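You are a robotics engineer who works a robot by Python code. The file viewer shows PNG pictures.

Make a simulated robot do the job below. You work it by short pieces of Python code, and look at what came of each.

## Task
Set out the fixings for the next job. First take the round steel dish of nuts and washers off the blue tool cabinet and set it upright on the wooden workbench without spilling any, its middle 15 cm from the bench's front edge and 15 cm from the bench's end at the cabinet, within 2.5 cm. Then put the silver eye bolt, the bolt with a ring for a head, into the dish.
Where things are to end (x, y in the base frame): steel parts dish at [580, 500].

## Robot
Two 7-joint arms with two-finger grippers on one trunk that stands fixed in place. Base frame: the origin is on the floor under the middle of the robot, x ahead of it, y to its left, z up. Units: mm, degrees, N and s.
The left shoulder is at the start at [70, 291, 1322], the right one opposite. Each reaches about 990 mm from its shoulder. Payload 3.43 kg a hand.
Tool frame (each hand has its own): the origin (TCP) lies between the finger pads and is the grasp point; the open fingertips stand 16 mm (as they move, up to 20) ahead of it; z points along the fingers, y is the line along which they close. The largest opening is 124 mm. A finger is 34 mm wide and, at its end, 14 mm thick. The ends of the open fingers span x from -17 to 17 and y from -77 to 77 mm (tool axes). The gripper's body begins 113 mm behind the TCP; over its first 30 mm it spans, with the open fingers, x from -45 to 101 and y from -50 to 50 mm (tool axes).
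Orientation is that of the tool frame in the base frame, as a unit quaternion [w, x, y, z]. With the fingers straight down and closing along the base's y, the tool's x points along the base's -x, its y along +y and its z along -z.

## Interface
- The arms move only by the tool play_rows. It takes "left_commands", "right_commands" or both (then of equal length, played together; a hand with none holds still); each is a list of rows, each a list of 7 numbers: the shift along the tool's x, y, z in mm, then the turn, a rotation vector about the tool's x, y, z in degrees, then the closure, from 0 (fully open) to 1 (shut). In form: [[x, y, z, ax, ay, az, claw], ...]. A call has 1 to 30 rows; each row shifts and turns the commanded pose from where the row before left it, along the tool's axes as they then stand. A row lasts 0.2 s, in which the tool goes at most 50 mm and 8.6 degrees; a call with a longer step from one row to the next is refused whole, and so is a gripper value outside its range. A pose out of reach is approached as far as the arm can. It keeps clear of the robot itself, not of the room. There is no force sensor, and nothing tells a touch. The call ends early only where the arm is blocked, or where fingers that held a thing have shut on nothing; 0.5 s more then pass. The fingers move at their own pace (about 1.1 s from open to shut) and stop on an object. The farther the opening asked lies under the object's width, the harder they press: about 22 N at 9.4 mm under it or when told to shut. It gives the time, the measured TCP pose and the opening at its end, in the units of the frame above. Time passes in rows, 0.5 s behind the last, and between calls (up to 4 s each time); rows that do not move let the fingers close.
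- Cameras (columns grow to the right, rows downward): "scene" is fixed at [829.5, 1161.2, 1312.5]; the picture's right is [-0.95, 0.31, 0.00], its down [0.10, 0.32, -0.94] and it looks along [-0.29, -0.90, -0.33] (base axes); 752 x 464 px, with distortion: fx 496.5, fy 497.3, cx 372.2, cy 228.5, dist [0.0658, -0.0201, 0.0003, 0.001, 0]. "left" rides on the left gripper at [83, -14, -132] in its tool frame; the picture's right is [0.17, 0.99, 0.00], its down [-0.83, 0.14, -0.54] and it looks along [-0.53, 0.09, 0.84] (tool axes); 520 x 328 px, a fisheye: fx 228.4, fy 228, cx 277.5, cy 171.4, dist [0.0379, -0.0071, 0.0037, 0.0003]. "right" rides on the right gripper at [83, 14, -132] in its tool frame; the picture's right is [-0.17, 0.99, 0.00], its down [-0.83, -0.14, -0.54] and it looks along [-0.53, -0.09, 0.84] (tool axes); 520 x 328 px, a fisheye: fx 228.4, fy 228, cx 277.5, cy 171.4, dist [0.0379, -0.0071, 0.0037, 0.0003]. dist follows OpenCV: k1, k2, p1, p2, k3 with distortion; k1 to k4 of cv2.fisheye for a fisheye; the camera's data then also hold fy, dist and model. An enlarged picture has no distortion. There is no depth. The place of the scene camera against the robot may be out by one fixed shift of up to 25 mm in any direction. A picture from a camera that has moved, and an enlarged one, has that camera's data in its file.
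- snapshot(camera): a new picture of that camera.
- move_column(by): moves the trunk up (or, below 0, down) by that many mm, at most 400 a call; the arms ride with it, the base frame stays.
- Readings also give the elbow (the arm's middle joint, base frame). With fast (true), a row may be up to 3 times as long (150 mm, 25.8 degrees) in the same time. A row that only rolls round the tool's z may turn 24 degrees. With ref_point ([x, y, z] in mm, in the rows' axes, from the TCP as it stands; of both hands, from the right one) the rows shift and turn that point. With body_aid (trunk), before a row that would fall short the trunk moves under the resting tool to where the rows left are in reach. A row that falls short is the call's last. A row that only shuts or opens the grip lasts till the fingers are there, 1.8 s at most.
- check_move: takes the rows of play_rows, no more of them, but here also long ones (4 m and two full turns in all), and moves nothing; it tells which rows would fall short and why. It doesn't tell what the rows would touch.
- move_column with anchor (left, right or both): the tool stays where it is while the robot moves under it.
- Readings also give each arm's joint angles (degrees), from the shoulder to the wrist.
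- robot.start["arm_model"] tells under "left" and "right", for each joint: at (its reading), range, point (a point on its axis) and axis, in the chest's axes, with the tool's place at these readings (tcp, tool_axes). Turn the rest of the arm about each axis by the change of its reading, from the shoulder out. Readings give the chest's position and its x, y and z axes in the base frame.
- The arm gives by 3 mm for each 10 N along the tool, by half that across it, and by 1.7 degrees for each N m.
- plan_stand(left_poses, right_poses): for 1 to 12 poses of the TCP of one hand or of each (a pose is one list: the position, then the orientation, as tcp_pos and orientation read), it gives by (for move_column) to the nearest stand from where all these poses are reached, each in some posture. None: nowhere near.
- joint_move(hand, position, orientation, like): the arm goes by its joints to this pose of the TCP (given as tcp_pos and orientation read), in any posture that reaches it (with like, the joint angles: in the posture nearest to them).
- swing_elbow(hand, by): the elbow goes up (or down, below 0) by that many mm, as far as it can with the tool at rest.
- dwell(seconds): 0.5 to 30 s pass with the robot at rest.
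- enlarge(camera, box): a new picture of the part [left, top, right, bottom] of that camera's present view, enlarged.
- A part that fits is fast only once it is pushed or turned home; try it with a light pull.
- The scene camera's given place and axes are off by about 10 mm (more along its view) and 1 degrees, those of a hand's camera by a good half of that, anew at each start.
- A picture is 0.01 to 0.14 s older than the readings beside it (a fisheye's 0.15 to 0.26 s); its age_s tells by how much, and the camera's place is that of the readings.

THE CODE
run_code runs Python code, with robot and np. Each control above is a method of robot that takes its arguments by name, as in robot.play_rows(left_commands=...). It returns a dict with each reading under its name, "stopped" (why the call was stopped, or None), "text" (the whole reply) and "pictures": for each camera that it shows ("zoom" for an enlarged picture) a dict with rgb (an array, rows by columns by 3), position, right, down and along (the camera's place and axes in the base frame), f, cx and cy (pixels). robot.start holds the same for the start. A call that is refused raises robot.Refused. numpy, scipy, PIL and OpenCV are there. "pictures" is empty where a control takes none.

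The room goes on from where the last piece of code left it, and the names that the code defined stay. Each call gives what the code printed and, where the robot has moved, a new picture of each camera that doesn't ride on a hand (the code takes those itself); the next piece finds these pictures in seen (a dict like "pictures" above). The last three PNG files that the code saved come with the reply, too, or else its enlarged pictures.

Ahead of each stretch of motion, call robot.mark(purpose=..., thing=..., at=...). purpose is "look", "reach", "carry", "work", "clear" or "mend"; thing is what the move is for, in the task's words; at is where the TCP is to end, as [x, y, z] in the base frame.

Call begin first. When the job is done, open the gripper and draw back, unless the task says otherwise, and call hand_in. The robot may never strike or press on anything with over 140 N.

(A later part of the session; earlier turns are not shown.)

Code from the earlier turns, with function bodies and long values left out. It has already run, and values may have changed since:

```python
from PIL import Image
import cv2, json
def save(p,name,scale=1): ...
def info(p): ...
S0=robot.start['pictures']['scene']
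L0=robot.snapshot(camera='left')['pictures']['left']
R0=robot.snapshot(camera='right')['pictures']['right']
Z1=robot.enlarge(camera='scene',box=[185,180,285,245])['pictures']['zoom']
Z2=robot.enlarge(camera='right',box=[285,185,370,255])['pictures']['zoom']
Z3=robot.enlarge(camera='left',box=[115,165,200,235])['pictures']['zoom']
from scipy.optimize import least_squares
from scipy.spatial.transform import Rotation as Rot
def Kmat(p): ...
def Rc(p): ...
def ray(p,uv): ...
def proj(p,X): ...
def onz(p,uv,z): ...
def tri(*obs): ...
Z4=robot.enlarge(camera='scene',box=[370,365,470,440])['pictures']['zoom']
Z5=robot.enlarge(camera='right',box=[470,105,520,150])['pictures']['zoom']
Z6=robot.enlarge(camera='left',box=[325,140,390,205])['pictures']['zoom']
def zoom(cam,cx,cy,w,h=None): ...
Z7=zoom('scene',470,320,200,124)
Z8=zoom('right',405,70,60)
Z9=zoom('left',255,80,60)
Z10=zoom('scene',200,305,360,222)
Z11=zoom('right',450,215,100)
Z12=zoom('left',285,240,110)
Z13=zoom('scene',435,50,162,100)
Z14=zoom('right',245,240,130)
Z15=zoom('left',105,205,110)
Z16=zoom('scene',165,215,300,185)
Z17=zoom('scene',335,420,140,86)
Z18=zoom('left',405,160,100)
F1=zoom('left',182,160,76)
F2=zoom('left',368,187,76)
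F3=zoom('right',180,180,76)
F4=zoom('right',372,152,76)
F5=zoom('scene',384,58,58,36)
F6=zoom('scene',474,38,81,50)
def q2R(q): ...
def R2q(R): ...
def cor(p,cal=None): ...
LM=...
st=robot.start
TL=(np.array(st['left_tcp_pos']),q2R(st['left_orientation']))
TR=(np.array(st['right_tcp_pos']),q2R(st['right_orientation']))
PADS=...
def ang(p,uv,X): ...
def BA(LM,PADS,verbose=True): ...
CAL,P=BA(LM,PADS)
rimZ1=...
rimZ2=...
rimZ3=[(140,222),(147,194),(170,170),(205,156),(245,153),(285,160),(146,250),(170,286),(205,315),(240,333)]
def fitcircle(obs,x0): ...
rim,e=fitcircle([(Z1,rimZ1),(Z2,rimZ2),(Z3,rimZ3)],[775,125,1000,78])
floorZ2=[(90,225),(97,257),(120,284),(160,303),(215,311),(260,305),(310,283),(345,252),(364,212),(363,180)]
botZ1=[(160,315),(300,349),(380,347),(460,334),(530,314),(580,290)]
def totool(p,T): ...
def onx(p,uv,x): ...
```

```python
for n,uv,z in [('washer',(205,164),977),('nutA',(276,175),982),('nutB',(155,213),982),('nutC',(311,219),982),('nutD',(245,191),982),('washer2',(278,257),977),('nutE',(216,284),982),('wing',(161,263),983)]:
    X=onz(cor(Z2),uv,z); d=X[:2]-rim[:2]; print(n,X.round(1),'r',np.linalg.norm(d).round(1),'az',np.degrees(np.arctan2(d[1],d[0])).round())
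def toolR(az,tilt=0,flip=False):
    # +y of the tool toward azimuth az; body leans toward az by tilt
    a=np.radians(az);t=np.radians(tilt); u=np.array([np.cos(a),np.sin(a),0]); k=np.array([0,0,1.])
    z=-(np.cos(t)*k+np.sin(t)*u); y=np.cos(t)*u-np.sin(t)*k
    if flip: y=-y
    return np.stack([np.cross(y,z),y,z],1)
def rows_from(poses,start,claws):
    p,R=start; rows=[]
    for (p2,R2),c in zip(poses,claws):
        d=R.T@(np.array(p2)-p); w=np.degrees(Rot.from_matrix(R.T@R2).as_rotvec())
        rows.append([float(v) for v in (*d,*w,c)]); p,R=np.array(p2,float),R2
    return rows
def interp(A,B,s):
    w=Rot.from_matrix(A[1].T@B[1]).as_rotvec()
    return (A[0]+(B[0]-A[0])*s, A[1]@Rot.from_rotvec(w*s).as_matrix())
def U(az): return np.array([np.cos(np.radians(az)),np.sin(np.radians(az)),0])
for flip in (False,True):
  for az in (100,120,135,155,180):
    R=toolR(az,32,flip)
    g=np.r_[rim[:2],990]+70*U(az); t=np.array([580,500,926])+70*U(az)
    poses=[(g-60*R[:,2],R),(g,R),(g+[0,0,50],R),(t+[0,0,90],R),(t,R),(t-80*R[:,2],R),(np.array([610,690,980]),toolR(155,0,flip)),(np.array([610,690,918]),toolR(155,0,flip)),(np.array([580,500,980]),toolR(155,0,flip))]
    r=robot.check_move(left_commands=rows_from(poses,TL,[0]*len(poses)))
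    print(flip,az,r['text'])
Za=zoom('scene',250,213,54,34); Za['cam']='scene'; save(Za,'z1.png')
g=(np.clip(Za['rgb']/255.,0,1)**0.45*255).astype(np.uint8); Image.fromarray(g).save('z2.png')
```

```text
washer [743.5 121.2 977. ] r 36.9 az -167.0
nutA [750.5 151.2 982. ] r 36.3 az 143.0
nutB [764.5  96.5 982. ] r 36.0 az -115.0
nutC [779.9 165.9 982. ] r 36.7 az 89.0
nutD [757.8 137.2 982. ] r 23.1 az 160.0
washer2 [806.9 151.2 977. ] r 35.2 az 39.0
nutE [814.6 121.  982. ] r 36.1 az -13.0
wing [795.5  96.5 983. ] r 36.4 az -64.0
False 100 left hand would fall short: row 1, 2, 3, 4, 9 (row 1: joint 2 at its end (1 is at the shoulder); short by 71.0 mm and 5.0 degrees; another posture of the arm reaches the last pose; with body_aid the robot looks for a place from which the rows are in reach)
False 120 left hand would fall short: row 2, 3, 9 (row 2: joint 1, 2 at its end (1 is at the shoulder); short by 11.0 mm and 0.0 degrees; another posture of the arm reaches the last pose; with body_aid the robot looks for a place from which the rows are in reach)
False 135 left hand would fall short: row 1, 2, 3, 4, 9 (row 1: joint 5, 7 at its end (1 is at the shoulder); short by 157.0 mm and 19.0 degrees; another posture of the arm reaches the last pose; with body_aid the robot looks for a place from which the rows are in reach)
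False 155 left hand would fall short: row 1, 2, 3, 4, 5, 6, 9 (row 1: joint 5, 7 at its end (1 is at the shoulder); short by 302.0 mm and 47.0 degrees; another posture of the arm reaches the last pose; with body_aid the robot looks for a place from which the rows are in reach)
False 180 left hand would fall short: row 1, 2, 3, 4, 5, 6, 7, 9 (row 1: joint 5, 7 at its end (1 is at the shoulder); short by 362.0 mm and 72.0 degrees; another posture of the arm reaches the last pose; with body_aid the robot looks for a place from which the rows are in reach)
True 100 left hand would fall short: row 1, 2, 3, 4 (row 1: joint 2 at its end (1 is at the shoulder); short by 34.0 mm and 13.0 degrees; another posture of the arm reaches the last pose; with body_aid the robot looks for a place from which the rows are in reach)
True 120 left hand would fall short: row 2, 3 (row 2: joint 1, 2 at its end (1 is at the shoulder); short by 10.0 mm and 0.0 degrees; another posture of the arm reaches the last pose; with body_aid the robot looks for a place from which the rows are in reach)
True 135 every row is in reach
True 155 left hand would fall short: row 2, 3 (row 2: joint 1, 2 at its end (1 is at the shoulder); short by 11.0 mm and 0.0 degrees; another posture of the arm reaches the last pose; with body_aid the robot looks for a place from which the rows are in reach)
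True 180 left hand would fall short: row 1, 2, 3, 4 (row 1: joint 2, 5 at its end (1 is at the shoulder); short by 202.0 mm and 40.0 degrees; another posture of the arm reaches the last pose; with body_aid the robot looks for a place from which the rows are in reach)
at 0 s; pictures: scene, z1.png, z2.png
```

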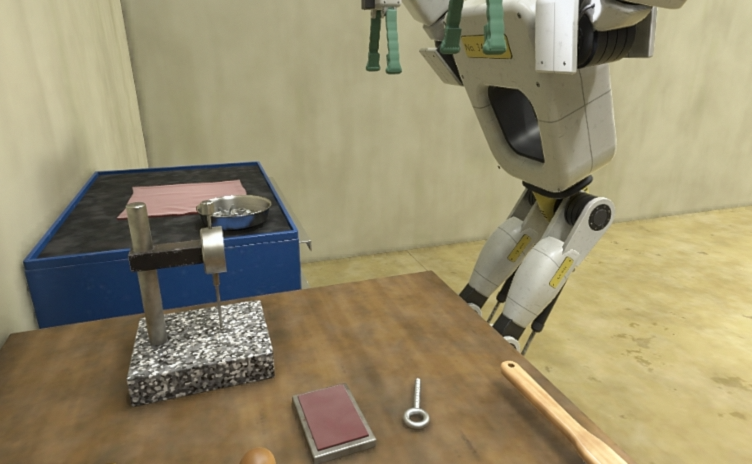

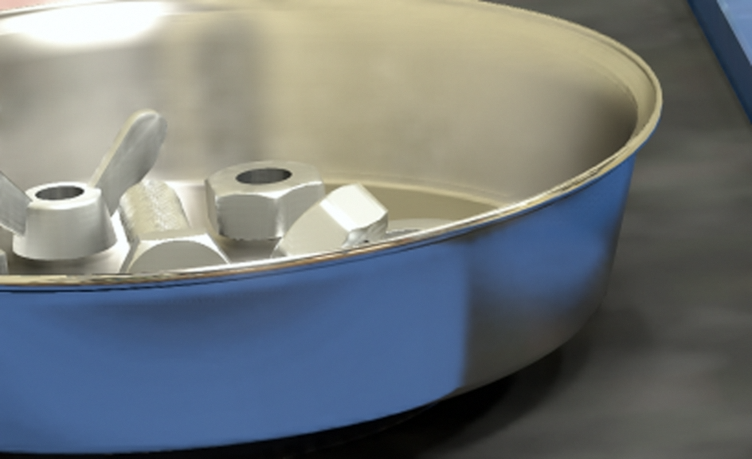

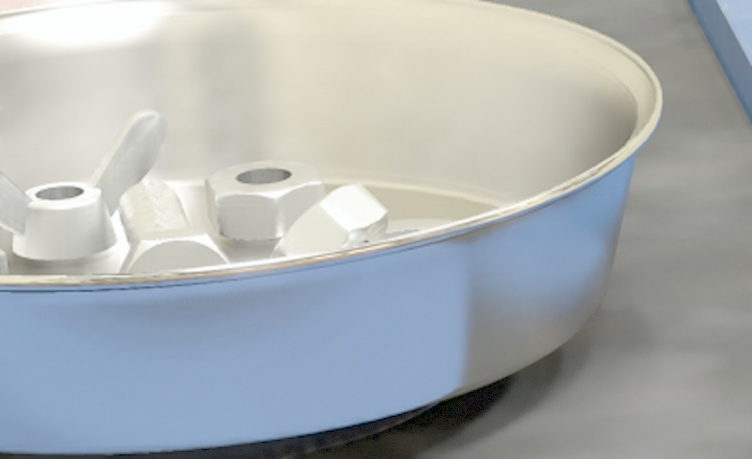

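```python
def sil(p,uv,c):
    q=cor(p); d=ray(q,uv); o=q['position']; t=np.dot(c-o[:2],d[:2])/np.dot(d[:2],d[:2]); X=o+t*d
    return round(np.linalg.norm(X[:2]-c),1),round(X[2],1)
print([sil(Za,uv,rim[:2]) for uv in [(662,103),(638,108),(635,163),(622,230),(607,292),(598,310)]])
print([sil(Z1,uv,rim[:2]) for uv in [(102,203),(124,242),(148,300)]])
foot=[(440,404),(400,428),(350,442),(280,455)]
for z in (960,963,966): print(z,np.linalg.norm(onz(cor(Za),foot,z)[:,:2]-rim[:2],axis=1))
AM=st['arm_model']['left']
def FK(q,chestp,chestR,AM=AM):
    R=np.eye(3);t=np.zeros(3);pts=[]
    for i in range(7):
        a=np.array(AM['axis'][i]);a=a/np.linalg.norm(a);p=np.array(AM['point'][i])
        pts.append(R@p+t)
        Ri=Rot.from_rotvec(a*np.radians(q[i]-AM['at'][i])).as_matrix()
        t=R@(p-Ri@p)+t; R=R@Ri
    return chestp+chestR@(R@np.array(AM['tcp'])+t), chestR@R@np.array(AM['tool_axes']).T, chestp+np.array(pts)@chestR.T
CP=np.array(st['chest position']);CR=np.array(st['chest axes']).T
print(FK(st['left_joint angles'],CP,CR))
print(FK(st['right_joint angles'],CP,CR,st['arm_model']['right']))
lo,hi=np.array(AM['range']).T
def IK(pose,q0,cp=CP,cr=CR,w=0.02):
    def f(q):
        p,R,_=FK(q,cp,cr)
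        return np.r_[p-pose[0],np.degrees(Rot.from_matrix(pose[1].T@R).as_rotvec())*4,w*(q-q0)]
    s=least_squares(f,np.clip(q0,lo+1.1,hi-1.1),bounds=(lo+1,hi-1)); return s.x,np.linalg.norm(s.fun[:6])
for flip,az in ((True,135),(True,155),(True,120),(False,120)):
    R=toolR(az,30,flip)
    g=np.r_[rim[:2],990]+70*U(az); t=np.array([580,500,926])+70*U(az)
    poses=[(g-60*R[:,2],R),(g,R),(g+[0,0,50],R),(t+[0,0,90],R),(t,R),(t-80*R[:,2],R),(np.array([610,690,980]),toolR(155,0,flip)),(np.array([610,690,918]),toolR(155,0,flip)),(np.array([580,500,980]),toolR(155,0,flip))]
    print(flip,az,robot.plan_stand(left_poses=[[*map(float,p),*R2q(R_)] for p,R_ in poses])['text'])
    q=np.array(st['left_joint angles']);A=TL
    for B in poses:
        for s in np.linspace(0,1,8)[1:]:
            q,e=IK(interp(A,B,s),q)
        A=B; print('  ',q.round(),round(e,1),FK(q,CP,CR)[2][3].round())
```

```text
[(np.float64(75.0), np.float64(1001.4)), (np.float64(71.3), np.float64(1000.8)), (np.float64(70.2), np.float64(991.9)), (np.float64(67.4), np.float64(981.0)), (np.float64(64.4), np.float64(971.0)), (np.float64(62.8), np.float64(968.1))]
[(np.float64(74.0), np.float64(1003.5)), (np.float64(69.5), np.float64(991.2)), (np.float64(64.9), np.float64(972.8))]
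960 [41.165 41.111 39.264 37.073]
963 [45.473 47.231 46.483 45.253]
966 [50.931 54.051 54.113 53.563]
(array([ 415.034,  420.186, 1311.526]), array([[-1.   , -0.001,  0.001],
       [-0.001,  1.   , -0.   ],
       [-0.001, -0.   , -1.   ]]), array([[  70.394,  215.2  , 1321.878],
       [  70.394,  290.2  , 1321.878],
       [  82.865,  366.23 , 1407.849],
       [ 140.762,  531.49 , 1615.002],
       [ 370.769,  377.679, 1608.346],
       [ 414.798,  420.361, 1556.535],
       [ 414.865,  420.245, 1501.467]]))
(array([ 430.276,   57.779, 1269.843]), array([[-1.   ,  0.   , -0.   ],
       [-0.   ,  1.   ,  0.001],
       [ 0.   ,  0.001, -1.   ]]), array([[  70.394, -216.9  , 1321.878],
       [  70.394, -291.8  , 1321.878],
       [ 149.21 , -280.68 , 1405.439],
       [ 334.889, -223.363, 1594.737],
       [ 372.595,   49.742, 1570.075],
       [ 430.353,   57.471, 1514.852],
       [ 430.35 ,   57.54 , 1459.784]]))
True 135 by: -200.0
   [-45. 146.  56.  91. -37.   8.  17.] 0.0 [ 391.  483. 1416.]
   [-65. 146.  80.  82. -50.  -1.   3.] 3.5 [ 407.  479. 1315.]
   [-64. 146.  89.  82. -59.  -1.   3.] 0.9 [ 407.  479. 1324.]
   [-65.  95.  86.  97. -60.  15. -29.] 0.0 [ 135.  671. 1320.]
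   [-65.  98.  69.  94. -43.  15. -30.] 0.0 [ 153.  667. 1310.]
   [-57.  91.  75.  97. -58.  17. -34.] 0.0 [ 108.  674. 1318.]
   [-59. 137.  51.  30. -76.  32. -36.] 0.0 [ 369.  535. 1334.]
   [-65. 138.  48.  29. -66.  36. -30.] 0.0 [ 372.  530. 1299.]
   [-51. 127.  63.  83. -75.  10.   5.] 0.0 [ 320.  581. 1369.]
True 155 by: -200.0
   [-58. 146.  81.  98. -60. -14.  37.] 0.0 [ 406.  479. 1355.]
   [-65. 146.  80.  93. -51. -16.  29.] 16.3 [ 407.  479. 1315.]
   [-65. 146.  90.  93. -61. -16.  29.] 13.5 [ 407.  479. 1320.]
   [-65.  90.  86. 112. -56.  -0.  -3.] 0.0 [ 104.  675. 1319.]
   [-65.  93.  68. 108. -39.  -3.  -7.] 0.0 [ 123.  673. 1310.]
   [-58.  84.  76. 115. -53.  -0.  -7.] 0.0 [  65.  676. 1313.]
   [-58. 137.  50.  31. -75.  33. -35.] 0.0 [ 368.  536. 1336.]
   [-65. 138.  48.  29. -66.  36. -30.] 0.0 [ 372.  530. 1299.]
   [-51. 127.  63.  83. -75.  10.   5.] 0.0 [ 320.  581. 1369.]
True 120 by: -200.0
   [-51. 146.  63.  78. -43.  21.  -7.] 0.0 [ 399.  482. 1387.]
   [-65. 146.  80.  74. -49.  11. -15.] 12.5 [ 407.  479. 1315.]
   [-63. 146.  86.  74. -57.  11. -16.] 9.9 [ 407.  479. 1329.]
   [-60. 102.  81.  83. -67.  26. -50.] 0.0 [ 182.  660. 1325.]
   [-65. 105.  69.  81. -50.  27. -49.] 0.0 [ 198.  655. 1310.]
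   [-55. 100.  71.  80. -64.  29. -55.] 0.0 [ 169.  663. 1327.]
   [-59. 137.  52.  29. -76.  32. -36.] 0.0 [ 369.  535. 1333.]
   [-65. 138.  48.  29. -66.  36. -30.] 0.0 [ 372.  530. 1299.]
   [-51. 127.  63.  83. -75.  10.   5.] 0.0 [ 320.  581. 1369.]
False 120 by: -200.0
   [-53. 145.  68.  77. -46.  20. 171.] 0.0 [ 400.  485. 1377.]
   [-65. 146.  80.  74. -49.  11. 165.] 12.5 [ 407.  479. 1315.]
   [-63. 146.  86.  74. -57.  11. 164.] 9.9 [ 407.  479. 1329.]
   [-60. 102.  81.  83. -67.  25. 130.] 0.0 [ 182.  660. 1325.]
   [-65. 105.  69.  81. -50.  27. 131.] 0.0 [ 197.  655. 1310.]
   [-55. 100.  71.  80. -64.  29. 125.] 0.0 [ 169.  663. 1327.]
   [-59. 137.  52.  29. -76.  32. 144.] 0.0 [ 369.  535. 1333.]
   [-65. 138.  48.  29. -66.  35. 150.] 0.0 [ 372.  531. 1299.]
   [-61. 127.  78.  73. -83.   8. 171.] 26.3 [ 326.  579. 1334.]
at 0 s; pictures: scene
```

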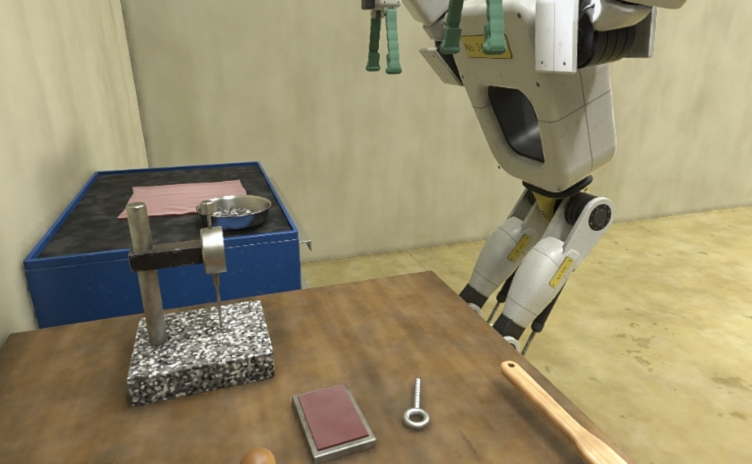

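```python
def IKm(pose,q0,cp,cr):
    def f(q):
        p,R,_=FK(q,cp,cr); m=np.minimum(q-lo,hi-q)
        return np.r_[p-pose[0],np.degrees(Rot.from_matrix(pose[1].T@R).as_rotvec())*4,0.01*(q-q0),0.05*np.maximum(0,20-m)]
    s=least_squares(f,np.clip(q0,lo+1.1,hi-1.1),bounds=(lo+1,hi-1)); return s.x,np.linalg.norm(s.fun[:6])
for flip,az in ((True,135),(True,155)):
    R=toolR(az,30,flip)
    g=np.r_[rim[:2],990]+70*U(az); t=np.array([580,500,926])+70*U(az)
    poses=[(g-60*R[:,2],R),(g,R),(g+[0,0,50],R),(t+[0,0,90],R),(t,R),(t-80*R[:,2],R),(np.array([610,690,980]),toolR(155,0,flip)),(np.array([610,690,918]),toolR(155,0,flip)),(np.array([580,500,980]),toolR(155,0,flip))]
    print(flip,az,[robot.plan_stand(left_poses=[[*map(float,p),*R2q(R_)]])['text'] for p,R_ in poses])
    for dz in (-100,-200):
        cp=CP+[0,0,dz]; print(dz)
        q=np.array(st['left_joint angles']);A=(TL[0]+[0,0,dz],TL[1])
        for B in poses:
            for s in np.linspace(0,1,8)[1:]:
                q,e=IKm(interp(A,B,s),q,cp,CR)
            A=B; print('  ',q.round(),round(e,1),FK(q,cp,CR)[2][3].round())
```

```text
True 135 ['by: 0.0', 'by: 0.0', 'by: 0.0', 'by: 0.0', 'by: 0.0', 'by: 0.0', 'by: -100.0', 'by: -200.0', 'by: 0.0']
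-100
   [-47. 143.  79.  89. -60.  10.  11.] 0.0 [ 383.  498. 1314.]
   [-58. 146.  88.  83. -62.   3.   6.] 1.6 [ 405.  479. 1258.]
   [-53. 146.  88.  83. -64.   6.   7.] 4.2 [ 401.  479. 1288.]
   [-13.  98.  45.  98. -69.  22. -25.] 0.0 [ 133.  669. 1266.]
   [-17.  97.  34.  99. -53.  19. -26.] 0.0 [ 136.  669. 1254.]
   [ 25.  97.   3.  99. -65.  24. -29.] 0.0 [ 103.  672. 1269.]
   [-38. 140.  20.  44. -65.  50. -22.] 0.0 [ 353.  531. 1328.]
   [-46. 137.  30.  43. -64.  43. -22.] 0.0 [ 355.  542. 1288.]
   [-26. 134.  36.  88. -67.  27.  10.] 0.0 [ 307.  552. 1377.]
-200
   [-36. 146.  77.  84. -65.  19.  12.] 0.0 [ 369.  481. 1275.]
   [-48. 146.  87.  83. -66.  10.   9.] 8.7 [ 394.  479. 1217.]
   [-43. 146.  86.  82. -68.  13.  10.] 15.0 [ 384.  479. 1245.]
   [ 15. 110.  19.  96. -65.  35. -20.] 0.0 [ 127.  647. 1258.]
   [ 10. 104.  15. 100. -59.  27. -21.] 0.0 [ 128.  661. 1212.]
   [ 27. 109.   4.  97. -64.  35. -24.] 0.0 [  99.  654. 1249.]
   [-30. 146.   5.  42. -64.  64. -23.] 2.9 [ 352.  503. 1279.]
   [-35. 142.  14.  44. -65.  56. -22.] 0.0 [ 353.  520. 1249.]
   [-15. 141.  29.  84. -70.  39.   7.] 0.0 [ 289.  520. 1341.]
True 155 ['by: 0.0', 'by: 0.0', 'by: 0.0', 'by: 0.0', 'by: 0.0', 'by: 0.0', 'by: -100.0', 'by: -200.0', 'by: 0.0']
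-100
   [-52. 146.  89.  97. -71.  -8.  38.] 1.8 [ 399.  479. 1295.]
   [-60. 146.  90.  94. -65. -13.  32.] 14.4 [ 406.  479. 1251.]
   [-54. 146.  90.  94. -67.  -8.  34.] 16.8 [ 401.  479. 1285.]
   [-21.  91.  60. 113. -72.   6.   2.] 0.0 [ 109.  674. 1236.]
   [-26.  90.  48. 113. -57.   0.  -2.] 0.0 [ 103.  675. 1221.]
   [-47.  85.  84. 116. -72.   6.  -2.] 0.0 [  68.  676. 1218.]
   [-38. 140.  20.  44. -65.  50. -22.] 0.0 [ 353.  531. 1328.]
   [-46. 137.  30.  43. -64.  43. -22.] 0.0 [ 355.  542. 1288.]
   [-26. 134.  36.  88. -67.  27.  10.] 0.0 [ 307.  552. 1377.]
-200
   [-41. 146.  89.  95. -74.   2.  39.] 11.1 [ 379.  479. 1257.]
   [-48. 146.  89.  93. -69.  -3.  35.] 20.6 [ 394.  479. 1217.]
   [-43. 146.  89.  92. -70.   1.  36.] 26.0 [ 384.  479. 1246.]
   [ 28. 107.  12. 111. -65.  21.   8.] 0.0 [  96.  655. 1245.]
   [ 28.  99.   5. 114. -62.  10.   5.] 0.0 [ 100.  670. 1187.]
   [ 49. 107. -10. 115. -64.  20.   5.] 0.0 [  56.  660. 1233.]
   [-30. 146.   5.  42. -64.  64. -23.] 2.9 [ 352.  503. 1279.]
   [-35. 142.  14.  44. -65.  56. -22.] 0.0 [ 353.  520. 1249.]
   [-15. 141.  29.  84. -70.  39.   7.] 0.0 [ 289.  520. 1341.]
at 0 s; pictures: scene
```

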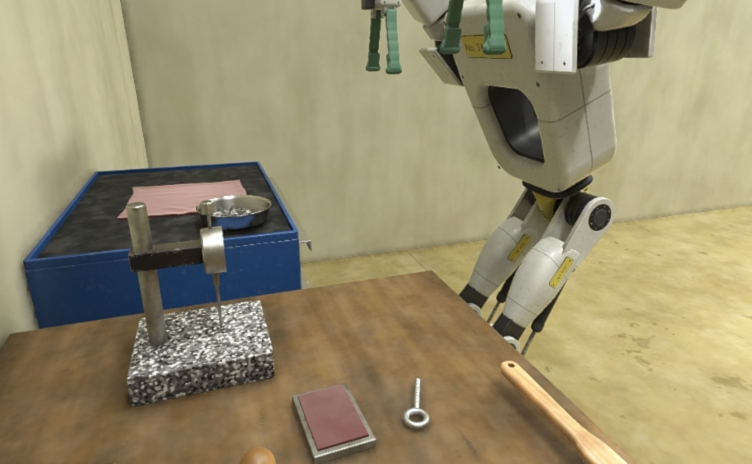

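```python
def IKbest(pose,q0,cp=CP,cr=CR,M=40):
    def f(q):
        p,R,_=FK(q,cp,cr); m=np.minimum(q-lo,hi-q)
        return np.r_[p-pose[0],np.degrees(Rot.from_matrix(pose[1].T@R).as_rotvec())*4,0.001*(q-q0),0.001*np.maximum(0,M-m)**2]
    s=least_squares(f,np.clip(q0,lo+.1,hi-.1),bounds=(lo,hi),max_nfev=60); return s.x,np.linalg.norm(s.fun[:6])
rng=np.random.default_rng(0)
def sols(pose,n=14,cp=CP):
    out=[]
    for i in range(n):
        q,e=IKbest(pose,rng.uniform(lo,hi),cp)
        if e<1.5 and not any(np.abs(q-o).max()<20 for o in out): out.append(q)
    for q in out: print('   ',q.round(),'margin',np.minimum(q-lo,hi-q).min().round(1),'elbow',FK(q,cp,CR)[2][3].round())
for az in (135,160):
    R=toolR(az,30,True)
    g=np.r_[rim[:2],990]+70*U(az); t=np.array([580,500,926])+70*U(az)
    print(az,'grasp');sols((g,R));print(az,'place');sols((t,R))
print('bolt');sols((np.array([610,690,918]),toolR(155,0,True)))
print('drop');sols((np.array([580,500,950]),toolR(155,0,True)))
```

```text
135 grasp
    [  64.  -15.   12.   86.   12. -102. -150.] margin 7.6 elbow [ 329.  195. 1052.]
    [-63. 147.  78.  82. -49.   1.   5.] margin 0.0 elbow [ 410.  473. 1323.]
    [ 116.   33. -101.   81.  -50.    0.    4.] margin 34.3 elbow [ 410.  474. 1320.]
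    [134. -23. 138.  80.  59.  -6.  79.] margin 0.0 elbow [ 421.  160. 1416.]
135 place
    [132.  24. 133.  90.  68.   4.  25.] margin 13.7 elbow [ 405.  466. 1402.]
    [-24. 110.   9.  96. -18.  20. -18.] margin 37.0 elbow [ 194.  650. 1388.]
    [ 114.   82. -110.   94.  -44.   15.  -31.] margin 37.1 elbow [ 153.  667. 1310.]
    [ 96.  82. -88.  93. -47.  13. -32.] margin 36.5 elbow [ 149.  667. 1295.]
160 grasp
    [ 123.   26. -112.   91.  -50.  -14.   43.] margin 34.1 elbow [ 427.  435. 1359.]
    [  60.   -5.  -18.   91.   47.  -99. -135.] margin 16.0 elbow [ 316.  245. 1027.]
160 place
    [133.  14. 131. 109.  65. -17.  40.] margin 16.3 elbow [ 428.  405. 1412.]
    [ 63.  86. -57. 111. -42.  -9.  -3.] margin 33.3 elbow [ 115.  673. 1292.]
    [-15. 111.  -2. 112. -14.  -4.   8.] margin 32.0 elbow [ 182.  650. 1405.]
    [101.  87. -97. 111. -40.  -8.  -2.] margin 33.1 elbow [ 120.  673. 1305.]
    [ 28.  82. -17. 110. -50. -11.  -6.] margin 33.9 elbow [ 105.  669. 1258.]
    [  63.  -11.   71.  112.  -21. -115. -157.] margin 0.0 elbow [ 312.  244. 1024.]
bolt
    [ 85.  28.  10.  28.  67. -95. 149.] margin 17.1 elbow [ 379.  474. 1180.]
    [-53. 139.  15.  48. -35.  46.   1.] margin 8.4 elbow [ 365.  538. 1353.]
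    [116.  31. 133.  31.  65.  36.  85.] margin 14.1 elbow [ 390.  507. 1303.]
    [ 115.   42. -131.   28.  -67.   35.  -31.] margin 16.4 elbow [ 373.  529. 1297.]
drop
    [ 130.   51. -126.   84.  -67.   12.    7.] margin 17.2 elbow [ 328.  573. 1372.]
    [130.  -4. 125.  86.  57.  17.  74.] margin 18.5 elbow [ 448.  286. 1404.]
    [-43. 132.  41.  85. -59.  17.  11.] margin 14.9 elbow [ 334.  561. 1399.]
at 0 s; pictures: none, as the robot has not moved
```

```python
q0=np.array(st['left_joint angles'])
for az in (140,155,165):
    R=toolR(az,30,True)
    g=np.r_[rim[:2],990]+70*U(az)
    pre=(g+[0,0,75]+25*U(az),R)
    q1,e=IKbest(pre,np.array([116,33,-101,81,-50,0,4.])); print(az,pre[0],q1.round(),e)
    for s in np.linspace(0,1,9):
        p,Rr,J=FK(q0+(q1-q0)*s,CP,CR)
        d=pre[0]-TL[0]; d/=np.linalg.norm(d)
        print('  ',p.round(),'dev',np.linalg.norm(np.cross(p-TL[0],d)).round(),'z',Rr[:,2].round(2),'wrist',J[5].round(),'elbow',J[3].round())
```

```text
140 [ 706.677  190.306 1065.   ] [ 130.   36. -111.   92.  -49.    3.   19.] 0.00019831310823561048
   [ 415.  420. 1312.] dev 1.0 z [ 0. -0. -1.] wrist [ 415.  420. 1557.] elbow [ 141.  531. 1615.]
   [ 420.  504. 1292.] dev 80.0 z [ 0.17 -0.16 -0.97] wrist [ 378.  544. 1531.] elbow [  78.  598. 1555.]
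   [ 433.  549. 1238.] dev 148.0 z [ 0.3  -0.31 -0.9 ] wrist [ 360.  626. 1458.] elbow [  50.  645. 1472.]
   [ 468.  543. 1167.] dev 189.0 z [ 0.37 -0.45 -0.82] wrist [ 378.  653. 1367.] elbow [  64.  671. 1384.]
   [ 522.  486. 1105.] dev 189.0 z [ 0.37 -0.56 -0.74] wrist [ 430.  623. 1288.] elbow [ 116.  674. 1314.]
   [ 579.  396. 1066.] dev 149.0 z [ 0.33 -0.62 -0.72] wrist [ 497.  547. 1242.] elbow [ 194.  653. 1277.]
   [ 626.  299. 1049.] dev 92.0 z [ 0.28 -0.6  -0.74] wrist [ 556.  447. 1232.] elbow [ 278.  613. 1282.]
   [ 664.  224. 1048.] dev 44.0 z [ 0.29 -0.51 -0.81] wrist [ 594.  348. 1247.] elbow [ 349.  558. 1325.]
   [ 707.  190. 1065.] dev 0.0 z [ 0.38 -0.32 -0.87] wrist [ 613.  269. 1277.] elbow [ 392.  490. 1397.]
155 [ 693.352  169.39  1065.   ] [ 133.   31. -114.   98.  -52.   -7.   42.] 0.004265485968102385
   [ 415.  420. 1312.] dev 1.0 z [ 0. -0. -1.] wrist [ 415.  420. 1557.] elbow [ 141.  531. 1615.]
   [ 418.  507. 1287.] dev 83.0 z [ 0.17 -0.15 -0.97] wrist [ 376.  544. 1526.] elbow [  77.  600. 1552.]
   [ 431.  549. 1226.] dev 154.0 z [ 0.29 -0.3  -0.91] wrist [ 359.  621. 1449.] elbow [  50.  648. 1464.]
   [ 468.  534. 1151.] dev 194.0 z [ 0.35 -0.43 -0.83] wrist [ 381.  638. 1355.] elbow [  69.  673. 1374.]
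   [ 522.  466. 1090.] dev 190.0 z [ 0.35 -0.53 -0.77] wrist [ 436.  595. 1280.] elbow [ 128.  672. 1305.]
   [ 577.  366. 1055.] dev 145.0 z [ 0.31 -0.57 -0.76] wrist [ 500.  507. 1241.] elbow [ 211.  646. 1272.]
   [ 618.  266. 1042.] dev 88.0 z [ 0.28 -0.54 -0.79] wrist [ 549.  398. 1236.] elbow [ 298.  600. 1284.]
   [ 651.  194. 1043.] dev 45.0 z [ 0.32 -0.42 -0.85] wrist [ 574.  296. 1252.] elbow [ 367.  537. 1337.]
   [ 693.  169. 1065.] dev 0.0 z [ 0.45 -0.21 -0.87] wrist [ 582.  221. 1277.] elbow [ 402.  464. 1416.]
165 [ 687.688  153.829 1065.   ] [ 135.   26. -116.  100.  -54.  -10.   58.] 0.0006492177737064704
   [ 415.  420. 1312.] dev 1.0 z [ 0. -0. -1.] wrist [ 415.  420. 1557.] elbow [ 141.  531. 1615.]
   [ 417.  509. 1284.] dev 85.0 z [ 0.17 -0.15 -0.97] wrist [ 375.  547. 1522.] elbow [  76.  603. 1548.]
   [ 430.  548. 1217.] dev 158.0 z [ 0.29 -0.3  -0.91] wrist [ 359.  622. 1440.] elbow [  52.  652. 1456.]
   [ 468.  524. 1139.] dev 198.0 z [ 0.34 -0.43 -0.84] wrist [ 386.  631. 1343.] elbow [  77.  674. 1363.]
   [ 524.  446. 1078.] dev 189.0 z [ 0.32 -0.53 -0.78] wrist [ 445.  577. 1269.] elbow [ 143.  668. 1294.]
   [ 575.  339. 1046.] dev 140.0 z [ 0.27 -0.57 -0.78] wrist [ 508.  478. 1236.] elbow [ 232.  637. 1266.]
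   [ 612.  236. 1035.] dev 86.0 z [ 0.25 -0.51 -0.82] wrist [ 551.  361. 1236.] elbow [ 320.  583. 1286.]
   [ 643.  170. 1038.] dev 51.0 z [ 0.31 -0.36 -0.88] wrist [ 567.  257. 1254.] elbow [ 386.  512. 1347.]
   [ 688.  154. 1065.] dev 0.0 z [ 0.48 -0.13 -0.87] wrist [ 569.  186. 1277.] elbow [ 413.  431. 1433.]
at 0 s; pictures: none, as the robot has not moved
```

```python
AZ=153; RG=toolR(AZ,30,True); u=U(AZ); k=np.array([0,0,1.])
wdir=np.sin(np.radians(15.5))*u+np.cos(np.radians(15.5))*k
g=np.r_[rim[:2],990]+71*u
pre=(g+100*wdir,RG)
q1,e=IKbest(pre,np.array([116,33,-101,81,-50,0,4.])); print(pre[0],q1.round(),e)
robot.mark(purpose='reach',thing='steel dish of nuts and washers',at=[float(v) for v in g])
r=robot.joint_move(hand='left',position=[float(v) for v in pre[0]],orientation=R2q(RG),like=[float(v) for v in q1])
print(r['text'])
def pose_of(r): return (np.array(r['left_tcp_pos']),q2R(r['left_orientation']))
def snap(cam):
    p=robot.snapshot(camera=cam)['pictures'][cam]; p['cam']=cam; return p
_zoom=zoom
def zoom(cam,*a):
    p=_zoom(cam,*a); p['cam']=cam; return p
T1=pose_of(r)
L1=snap('left'); save(L1,'l.png',2)
```

```text
[ 692.379  173.607 1086.363] [ 136.   32. -113.   99.  -52.   -4.   40.] 0.00031433340974406835
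clock: 6.9
left_tcp_pos: [692.9, 173.3, 1087.2]
left_orientation: [0.221, 0.823, 0.505, 0.136]
left_width: 124.2
left_joint angles: [133.7, 32.7, -110.0, 98.3, -54.5, -5.1, 39.4]
left_elbow: [397.2, 473.6, 1418.9]
right_tcp_pos: [430.3, 58.7, 1269.9]
right_orientation: [0.0, 0.0, 1.0, 0.0]
right_width: 124.3
right_joint angles: [162.1, -5.5, -99.3, 89.6, -75.3, 46.6, -172.5]
right_elbow: [333.0, -221.9, 1595.8]
trunk travel left (down, up): [-476.0, 114.0]
chest position: [51.9, -0.1, 1330.3]
chest axes: [[0.904, 0.0, -0.4274], [0.0, 1.0, 0.0001], [0.4274, -0.0001, 0.904]]
at 7 s; pictures: scene, l.png
```

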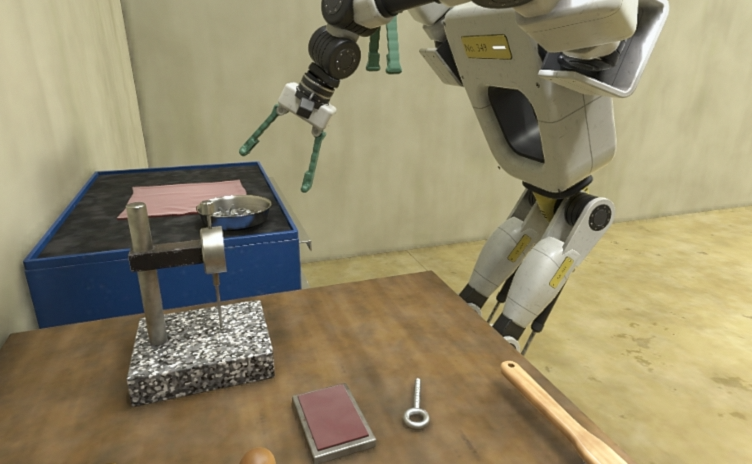

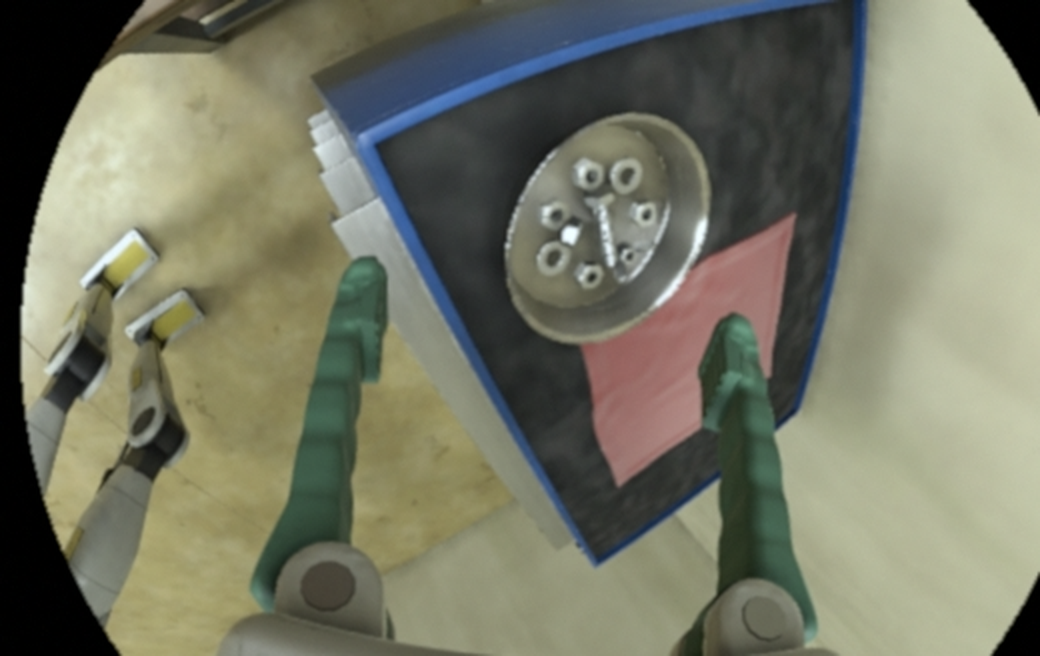

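```python
A1=zoom('left',303,114,130)
A2=zoom('scene',285,150,150,92)
A3=zoom('scene',306,180,48,30)
A4=zoom('left',350,190,200)
def overlay(p,pts,color=(255,0,0),scale=2,img=None):
    im=img if img is not None else cv2.resize(p['rgb'],None,fx=scale,fy=scale,interpolation=cv2.INTER_CUBIC)
    for uv in np.atleast_2d(proj(cor(p),pts)):
        if np.all(np.abs(uv)<5000): cv2.circle(im,(int(round((uv[0]+.5)*scale-.5)),int(round((uv[1]+.5)*scale-.5))),1,color,-1)
    return im
def circ(c,r,n=90):
    th=np.linspace(0,2*np.pi,n,endpoint=False); return np.c_[c[0]+r*np.cos(th),c[1]+r*np.sin(th),np.full(n,c[2])]
Image.fromarray(overlay(A1,circ(rim[:3],rim[3]))).save('z1.png')
Image.fromarray(np.vstack([A2['rgb'],A3['rgb']])).save('z2.png'); print(A2['rgb'].shape)
save(A4,'z3.png',2)
```

```text
(459, 752, 3)
at 7 s; pictures: z1.png, z2.png, z3.png
```

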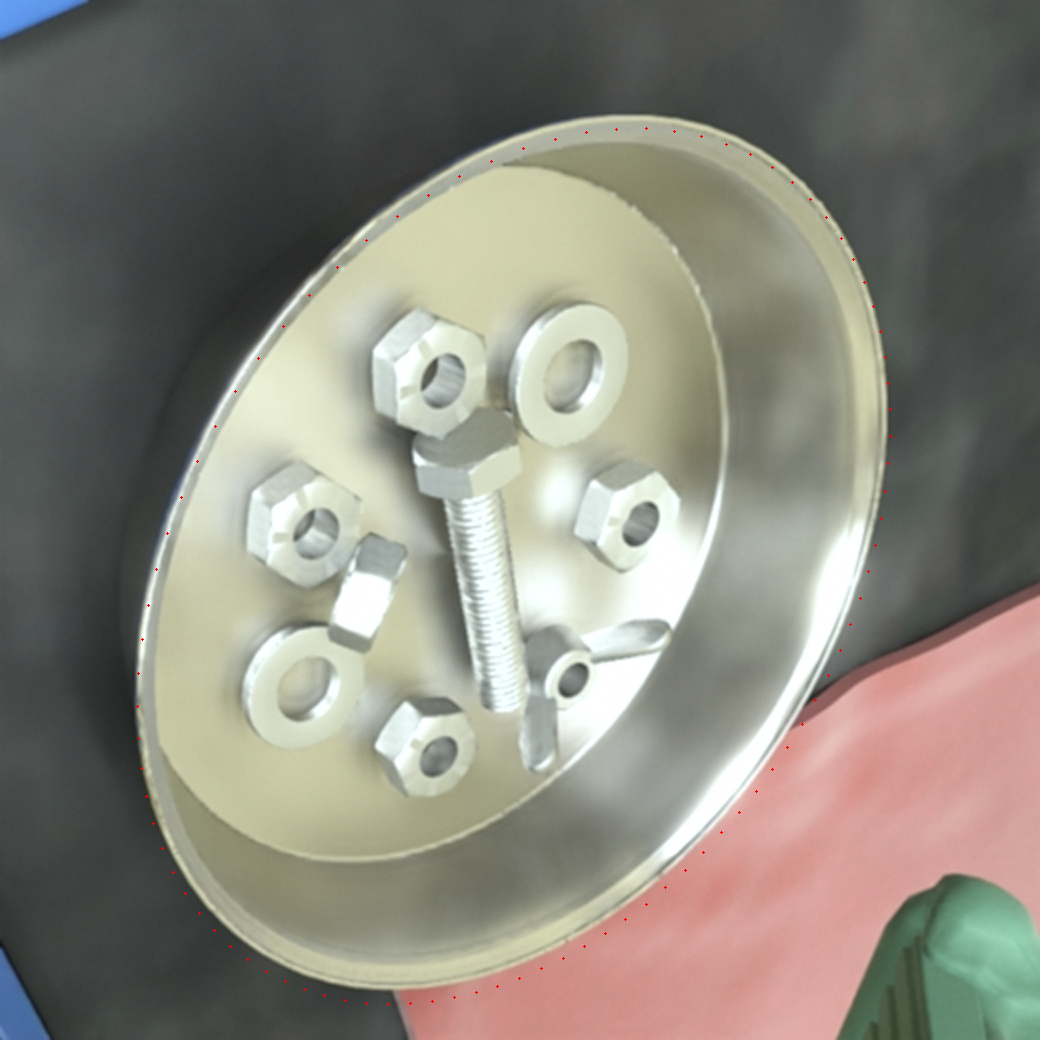

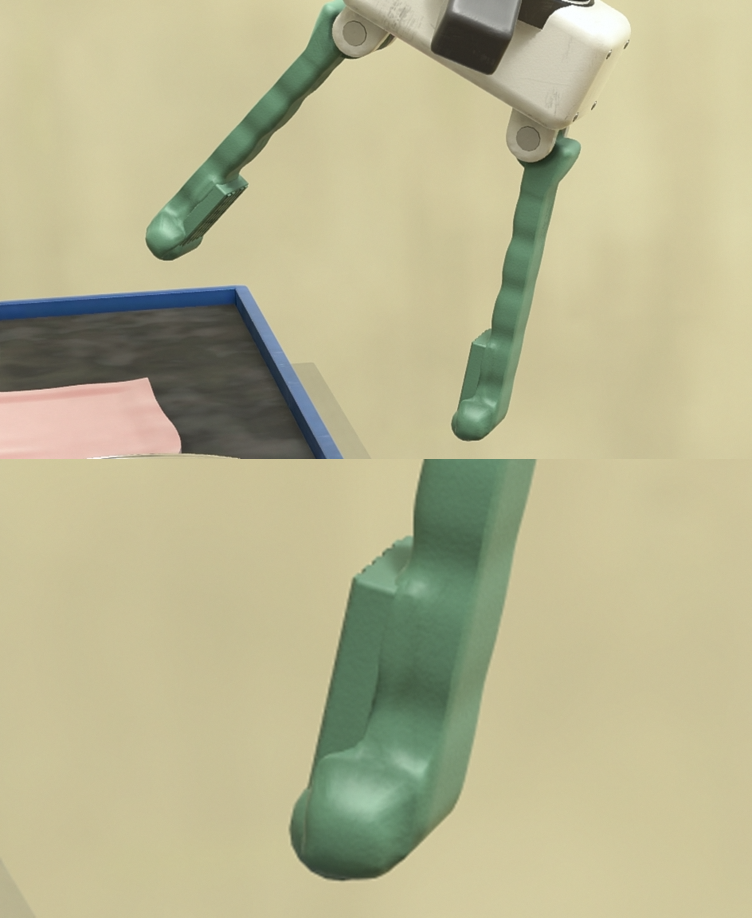

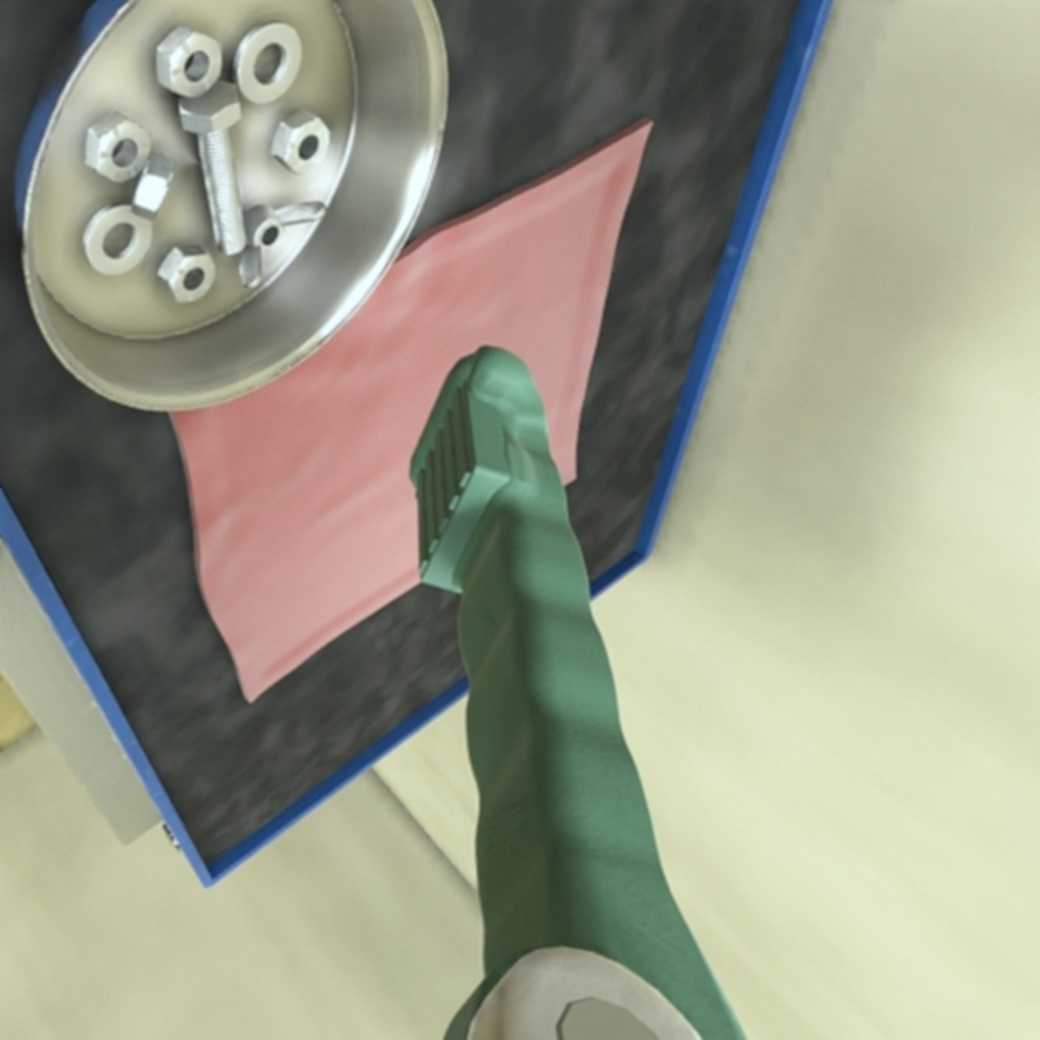

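```python
h=lambda u_,v_:((u_+.5)/2-.5,(v_+.5)/2-.5)
A1['sig']=0.002;A4['sig']=0.002
LM['wing'].append((A1,h(573,680)));LM['nut'].append((A1,h(438,757)))
LM['nutA']=[(Z2,(277,178)),(A1,h(316,533))]
LM['nutC']=[(Z2,(311,220)),(A1,h(443,381))]
LM['nutE']=[(Z2,(217,286)),(A1,h(640,524)),(Z1,(251,246))]
LM['cl3'].append((A4,h(653,123)));LM['cl1'].append((A4,h(249,702)))
LM['cabf']=[(Z16,(600,97.5)),(A4,h(209,887))]
LM['cabc'].append((A4,h(651,556)))
PADS+= [(A3,(352,581-459),T1,1,-1),(A2,(225,193),T1,1,1),(A2,(248,184),T1,-1,1),(A4,h(476,467),T1,1,1),(A4,h(420,581),T1,-1,1)]
CAL,P=BA(LM,PADS)
rimA1=[h(*x) for x in [(630,114),(720,129),(800,183),(860,265),(886,370),(882,490),(850,610),(790,735),(700,850),(600,927),(490,975),(390,990),(290,972),(200,905),(150,795),(137,690),(155,560),(205,430),(290,300),(400,201),(510,138)]]
rim,e=fitcircle([(Z1,rimZ1),(Z2,rimZ2),(Z3,rimZ3),(A1,rimA1)],rim); print('rim',rim,e)
floorA1=[h(*x) for x in [(520,166),(600,186),(670,245),(714,330),(726,430),(706,550),(655,665),(570,765),(480,828),(370,860),(270,848),(195,802)]]
flo,e=fitcircle([(Z2,floorZ2),(A1,floorA1)],[779,129,972,63]); print('floor',flo,e)
print(T1[1].T@(L1['position']-T1[0]))
q=totool(A3,T1)
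print([onx(q,(a,b-459),13).round(1) for a,b in [(352,581),(322,755),(307,800),(303,830),(310,865),(340,881),(380,875),(410,845),(425,800)]])
q=totool(A2,T1); print([onx(q,uv,15).round(1) for uv in [(354,33),(528,139)]])
print([sil(Za,uv,rim[:2]) for uv in [(662,103),(638,108),(635,163),(622,230),(607,292),(598,310)]])
```

```text
cost 26.072094772958838 258
{'scene': array([ 5.561,  3.295,  9.061, -0.399,  0.473,  0.439]), 'left': array([ 0.228, -3.681, -1.664, -0.591,  0.015, -0.245]), 'right': array([ 4.697,  3.799,  7.007, -0.132, -0.041,  0.057])}
[2.461 2.846 1.756 0.1   0.127 0.109 0.341 1.266 1.542 0.11  0.068 0.099 0.368 1.175 1.529 0.09  0.097 0.096 0.213 0.35  1.789]
pad [ 12.247  55.432 -20.834]
wing [796.7  97.5 980.8] [1.1 1.  1.9] [0.5, 0.5, 0.4, 0.4]
nut [765.4  97.3 980.2] [1.  1.  1.9] [0.4, 0.5, 0.2, 0.3]
corner [431.2 352.  897.3] [0.9 0.6 2.5] [0.5, 0.3, 0.3]
hole [497.2 716.2 939. ] [1.5 1.  2.7] [0.3, 0.2, 0.2]
post [ 908.5  518.6 1128.3] [1.7 1.  1.9] [0.2, 0.3, 0.4]
knob [ 828.7  518.8 1124.3] [1.6 0.9 2. ] [0.2, 0.4, 0.2]
cl1 [ 746.1 -227.9  964.3] [1.2 1.8 1.9] [0.5, 0.4, 0.4, 0.6]
cl2 [1011.7 -235.9  965.2] [2.  2.2 1.9] [0.4, 0.2, 0.2]
cl3 [1015.2   26.3  965.4] [1.8 1.6 1.9] [0.7, 0.7, 0.9, 0.5]
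cl4 [751.6  35.3 962.8] [1.6 1.1 2.3] [0.2, 0.2]
ink1 [693.9 652.5 912.6] [1.7 0.9 2.6] [0.2, 0.1, 0.1]
ink2 [750.7 655.7 913.4] [1.8 1.  2.5] [0.2, 0.5, 0.5]
ink3 [689.6 743.  913.1] [1.9 1.2 2.7] [0.1, 0.1]
ink4 [746.6 746.  913.7] [2.  1.2 2.7] [0.6, 0.6]
pap1 [611.3 808.5 900.2] [2.5 2.9 4.2] [0.2, 0.2]
pap2 [689.6 810.7 897.6] [2.9 3.1 4.2] [0.5, 0.5]
cabc [1124.3 -434.1  969.6] [2.6 3.2 1.9] [0.4, 0.7, 0.0, 0.9]
nutA [753.3 152.3 980. ] [1.1 0.9 2. ] [0.1, 0.1]
nutC [780.7 166.4 980.9] [1.2 0.9 2.1] [0.0, 0.0]
nutE [815.9 122.  980.8] [1.2 1.  1.9] [0.3, 0.4, 0.2]
cabf [ 671.4 -423.5  972. ] [ 1.8 22.   6.4] [1.5, 1.5]
rim [ 780.947  129.57  1000.041   75.121] 3.8443998639809513
floor [780.914 129.829 971.314  63.322] 1.644079383681472
[  82.995  -12.803 -131.938]
[array([ 13. , -55.9, -20.3]), array([ 13. , -63. ,   2.3]), array([ 13. , -64. ,   8.8]), array([ 13. , -65.4,  12.6]), array([ 13. , -68.3,  16.3]), array([ 13. , -72.7,  16.1]), array([ 13. , -76.9,  12.5]), array([ 13. , -78.4,   6.8]), array([ 13. , -77.3,   0.4])]
[array([  15. ,   37.1, -103.4]), array([  15. ,  -38.9, -103.1])]
[(np.float64(75.0), np.float64(999.0)), (np.float64(71.3), np.float64(998.3)), (np.float64(70.2), np.float64(989.4)), (np.float64(67.4), np.float64(978.6)), (np.float64(64.3), np.float64(968.5)), (np.float64(62.7), np.float64(965.6))]
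at 7 s; pictures: none, as the robot has not moved
```

```python
DC=np.array([780.9,129.7])
g=np.r_[DC,989.3]+71.1*u
tpl=np.array([580,500,989.3-61])+71.1*u
CMD=(pre[0].copy(),RG)
poses=[(g,RG),(g+[0,0,45],RG)]+[((g+[0,0,45])*(1-s)+(tpl+[0,0,60])*s,RG) for s in np.linspace(0,1,11)[1:]]+[(tpl,RG),(tpl+60*wdir,RG),(np.array([600,690,980]),toolR(155,0,True)),(np.array([610,690,916]),toolR(155,0,True)),(np.array([605,680,990]),toolR(155,0,True)),(np.array([580,500,990]),toolR(155,0,True))]
c=robot.check_move(left_commands=rows_from(poses,CMD,[0]*len(poses))); print(c['text'])
def play(poses,claws,**kw):
    global CMD
    rows=rows_from(poses,CMD,claws)
    r=robot.play_rows(left_commands=rows,**kw)
    CMD=(np.array(poses[-1][0],float),poses[-1][1])
    T=pose_of(r)
    print('stopped',r['stopped'],'t',r['clock'],'tcp',T[0],'err',(T[0]-CMD[0]).round(1),'rot err',np.degrees(Rot.from_matrix(CMD[1].T@T[1]).as_rotvec()).round(2),'w',r['left_width'],'q',r['left_joint angles'],'chest',r['chest position'])
    return r
def ease(n): 
    s=np.arange(1,n+1)/n; return s*s*(3-2*s)
if 'every row' in c['text']:
    B=(g+36*wdir,RG)
    r=play([interp(CMD,B,s) for s in ease(7)],[0.3,0.6,0.87,0.87,0.87,0.87,0.87])
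    T2=pose_of(r)
    B1=zoom('left',285,165,160); B2=zoom('scene',265,190,100,62)
    save(B1,'z1.png',2); save(B2,'z2.png')
```

```text
every row is in reach
stopped None t 8.6 tcp [ 710.5  165.8 1023.5] err [ 1.5 -0.5 -0.5] rot err [ 0.14 -0.03 -0.18] w 16.1 q [126.6, 30.1, -111.1, 92.8, -49.8, -8.4, 35.3] chest [52.1, -0.1, 1330.3]
at 9 s; pictures: scene, z1.png, z2.png
```

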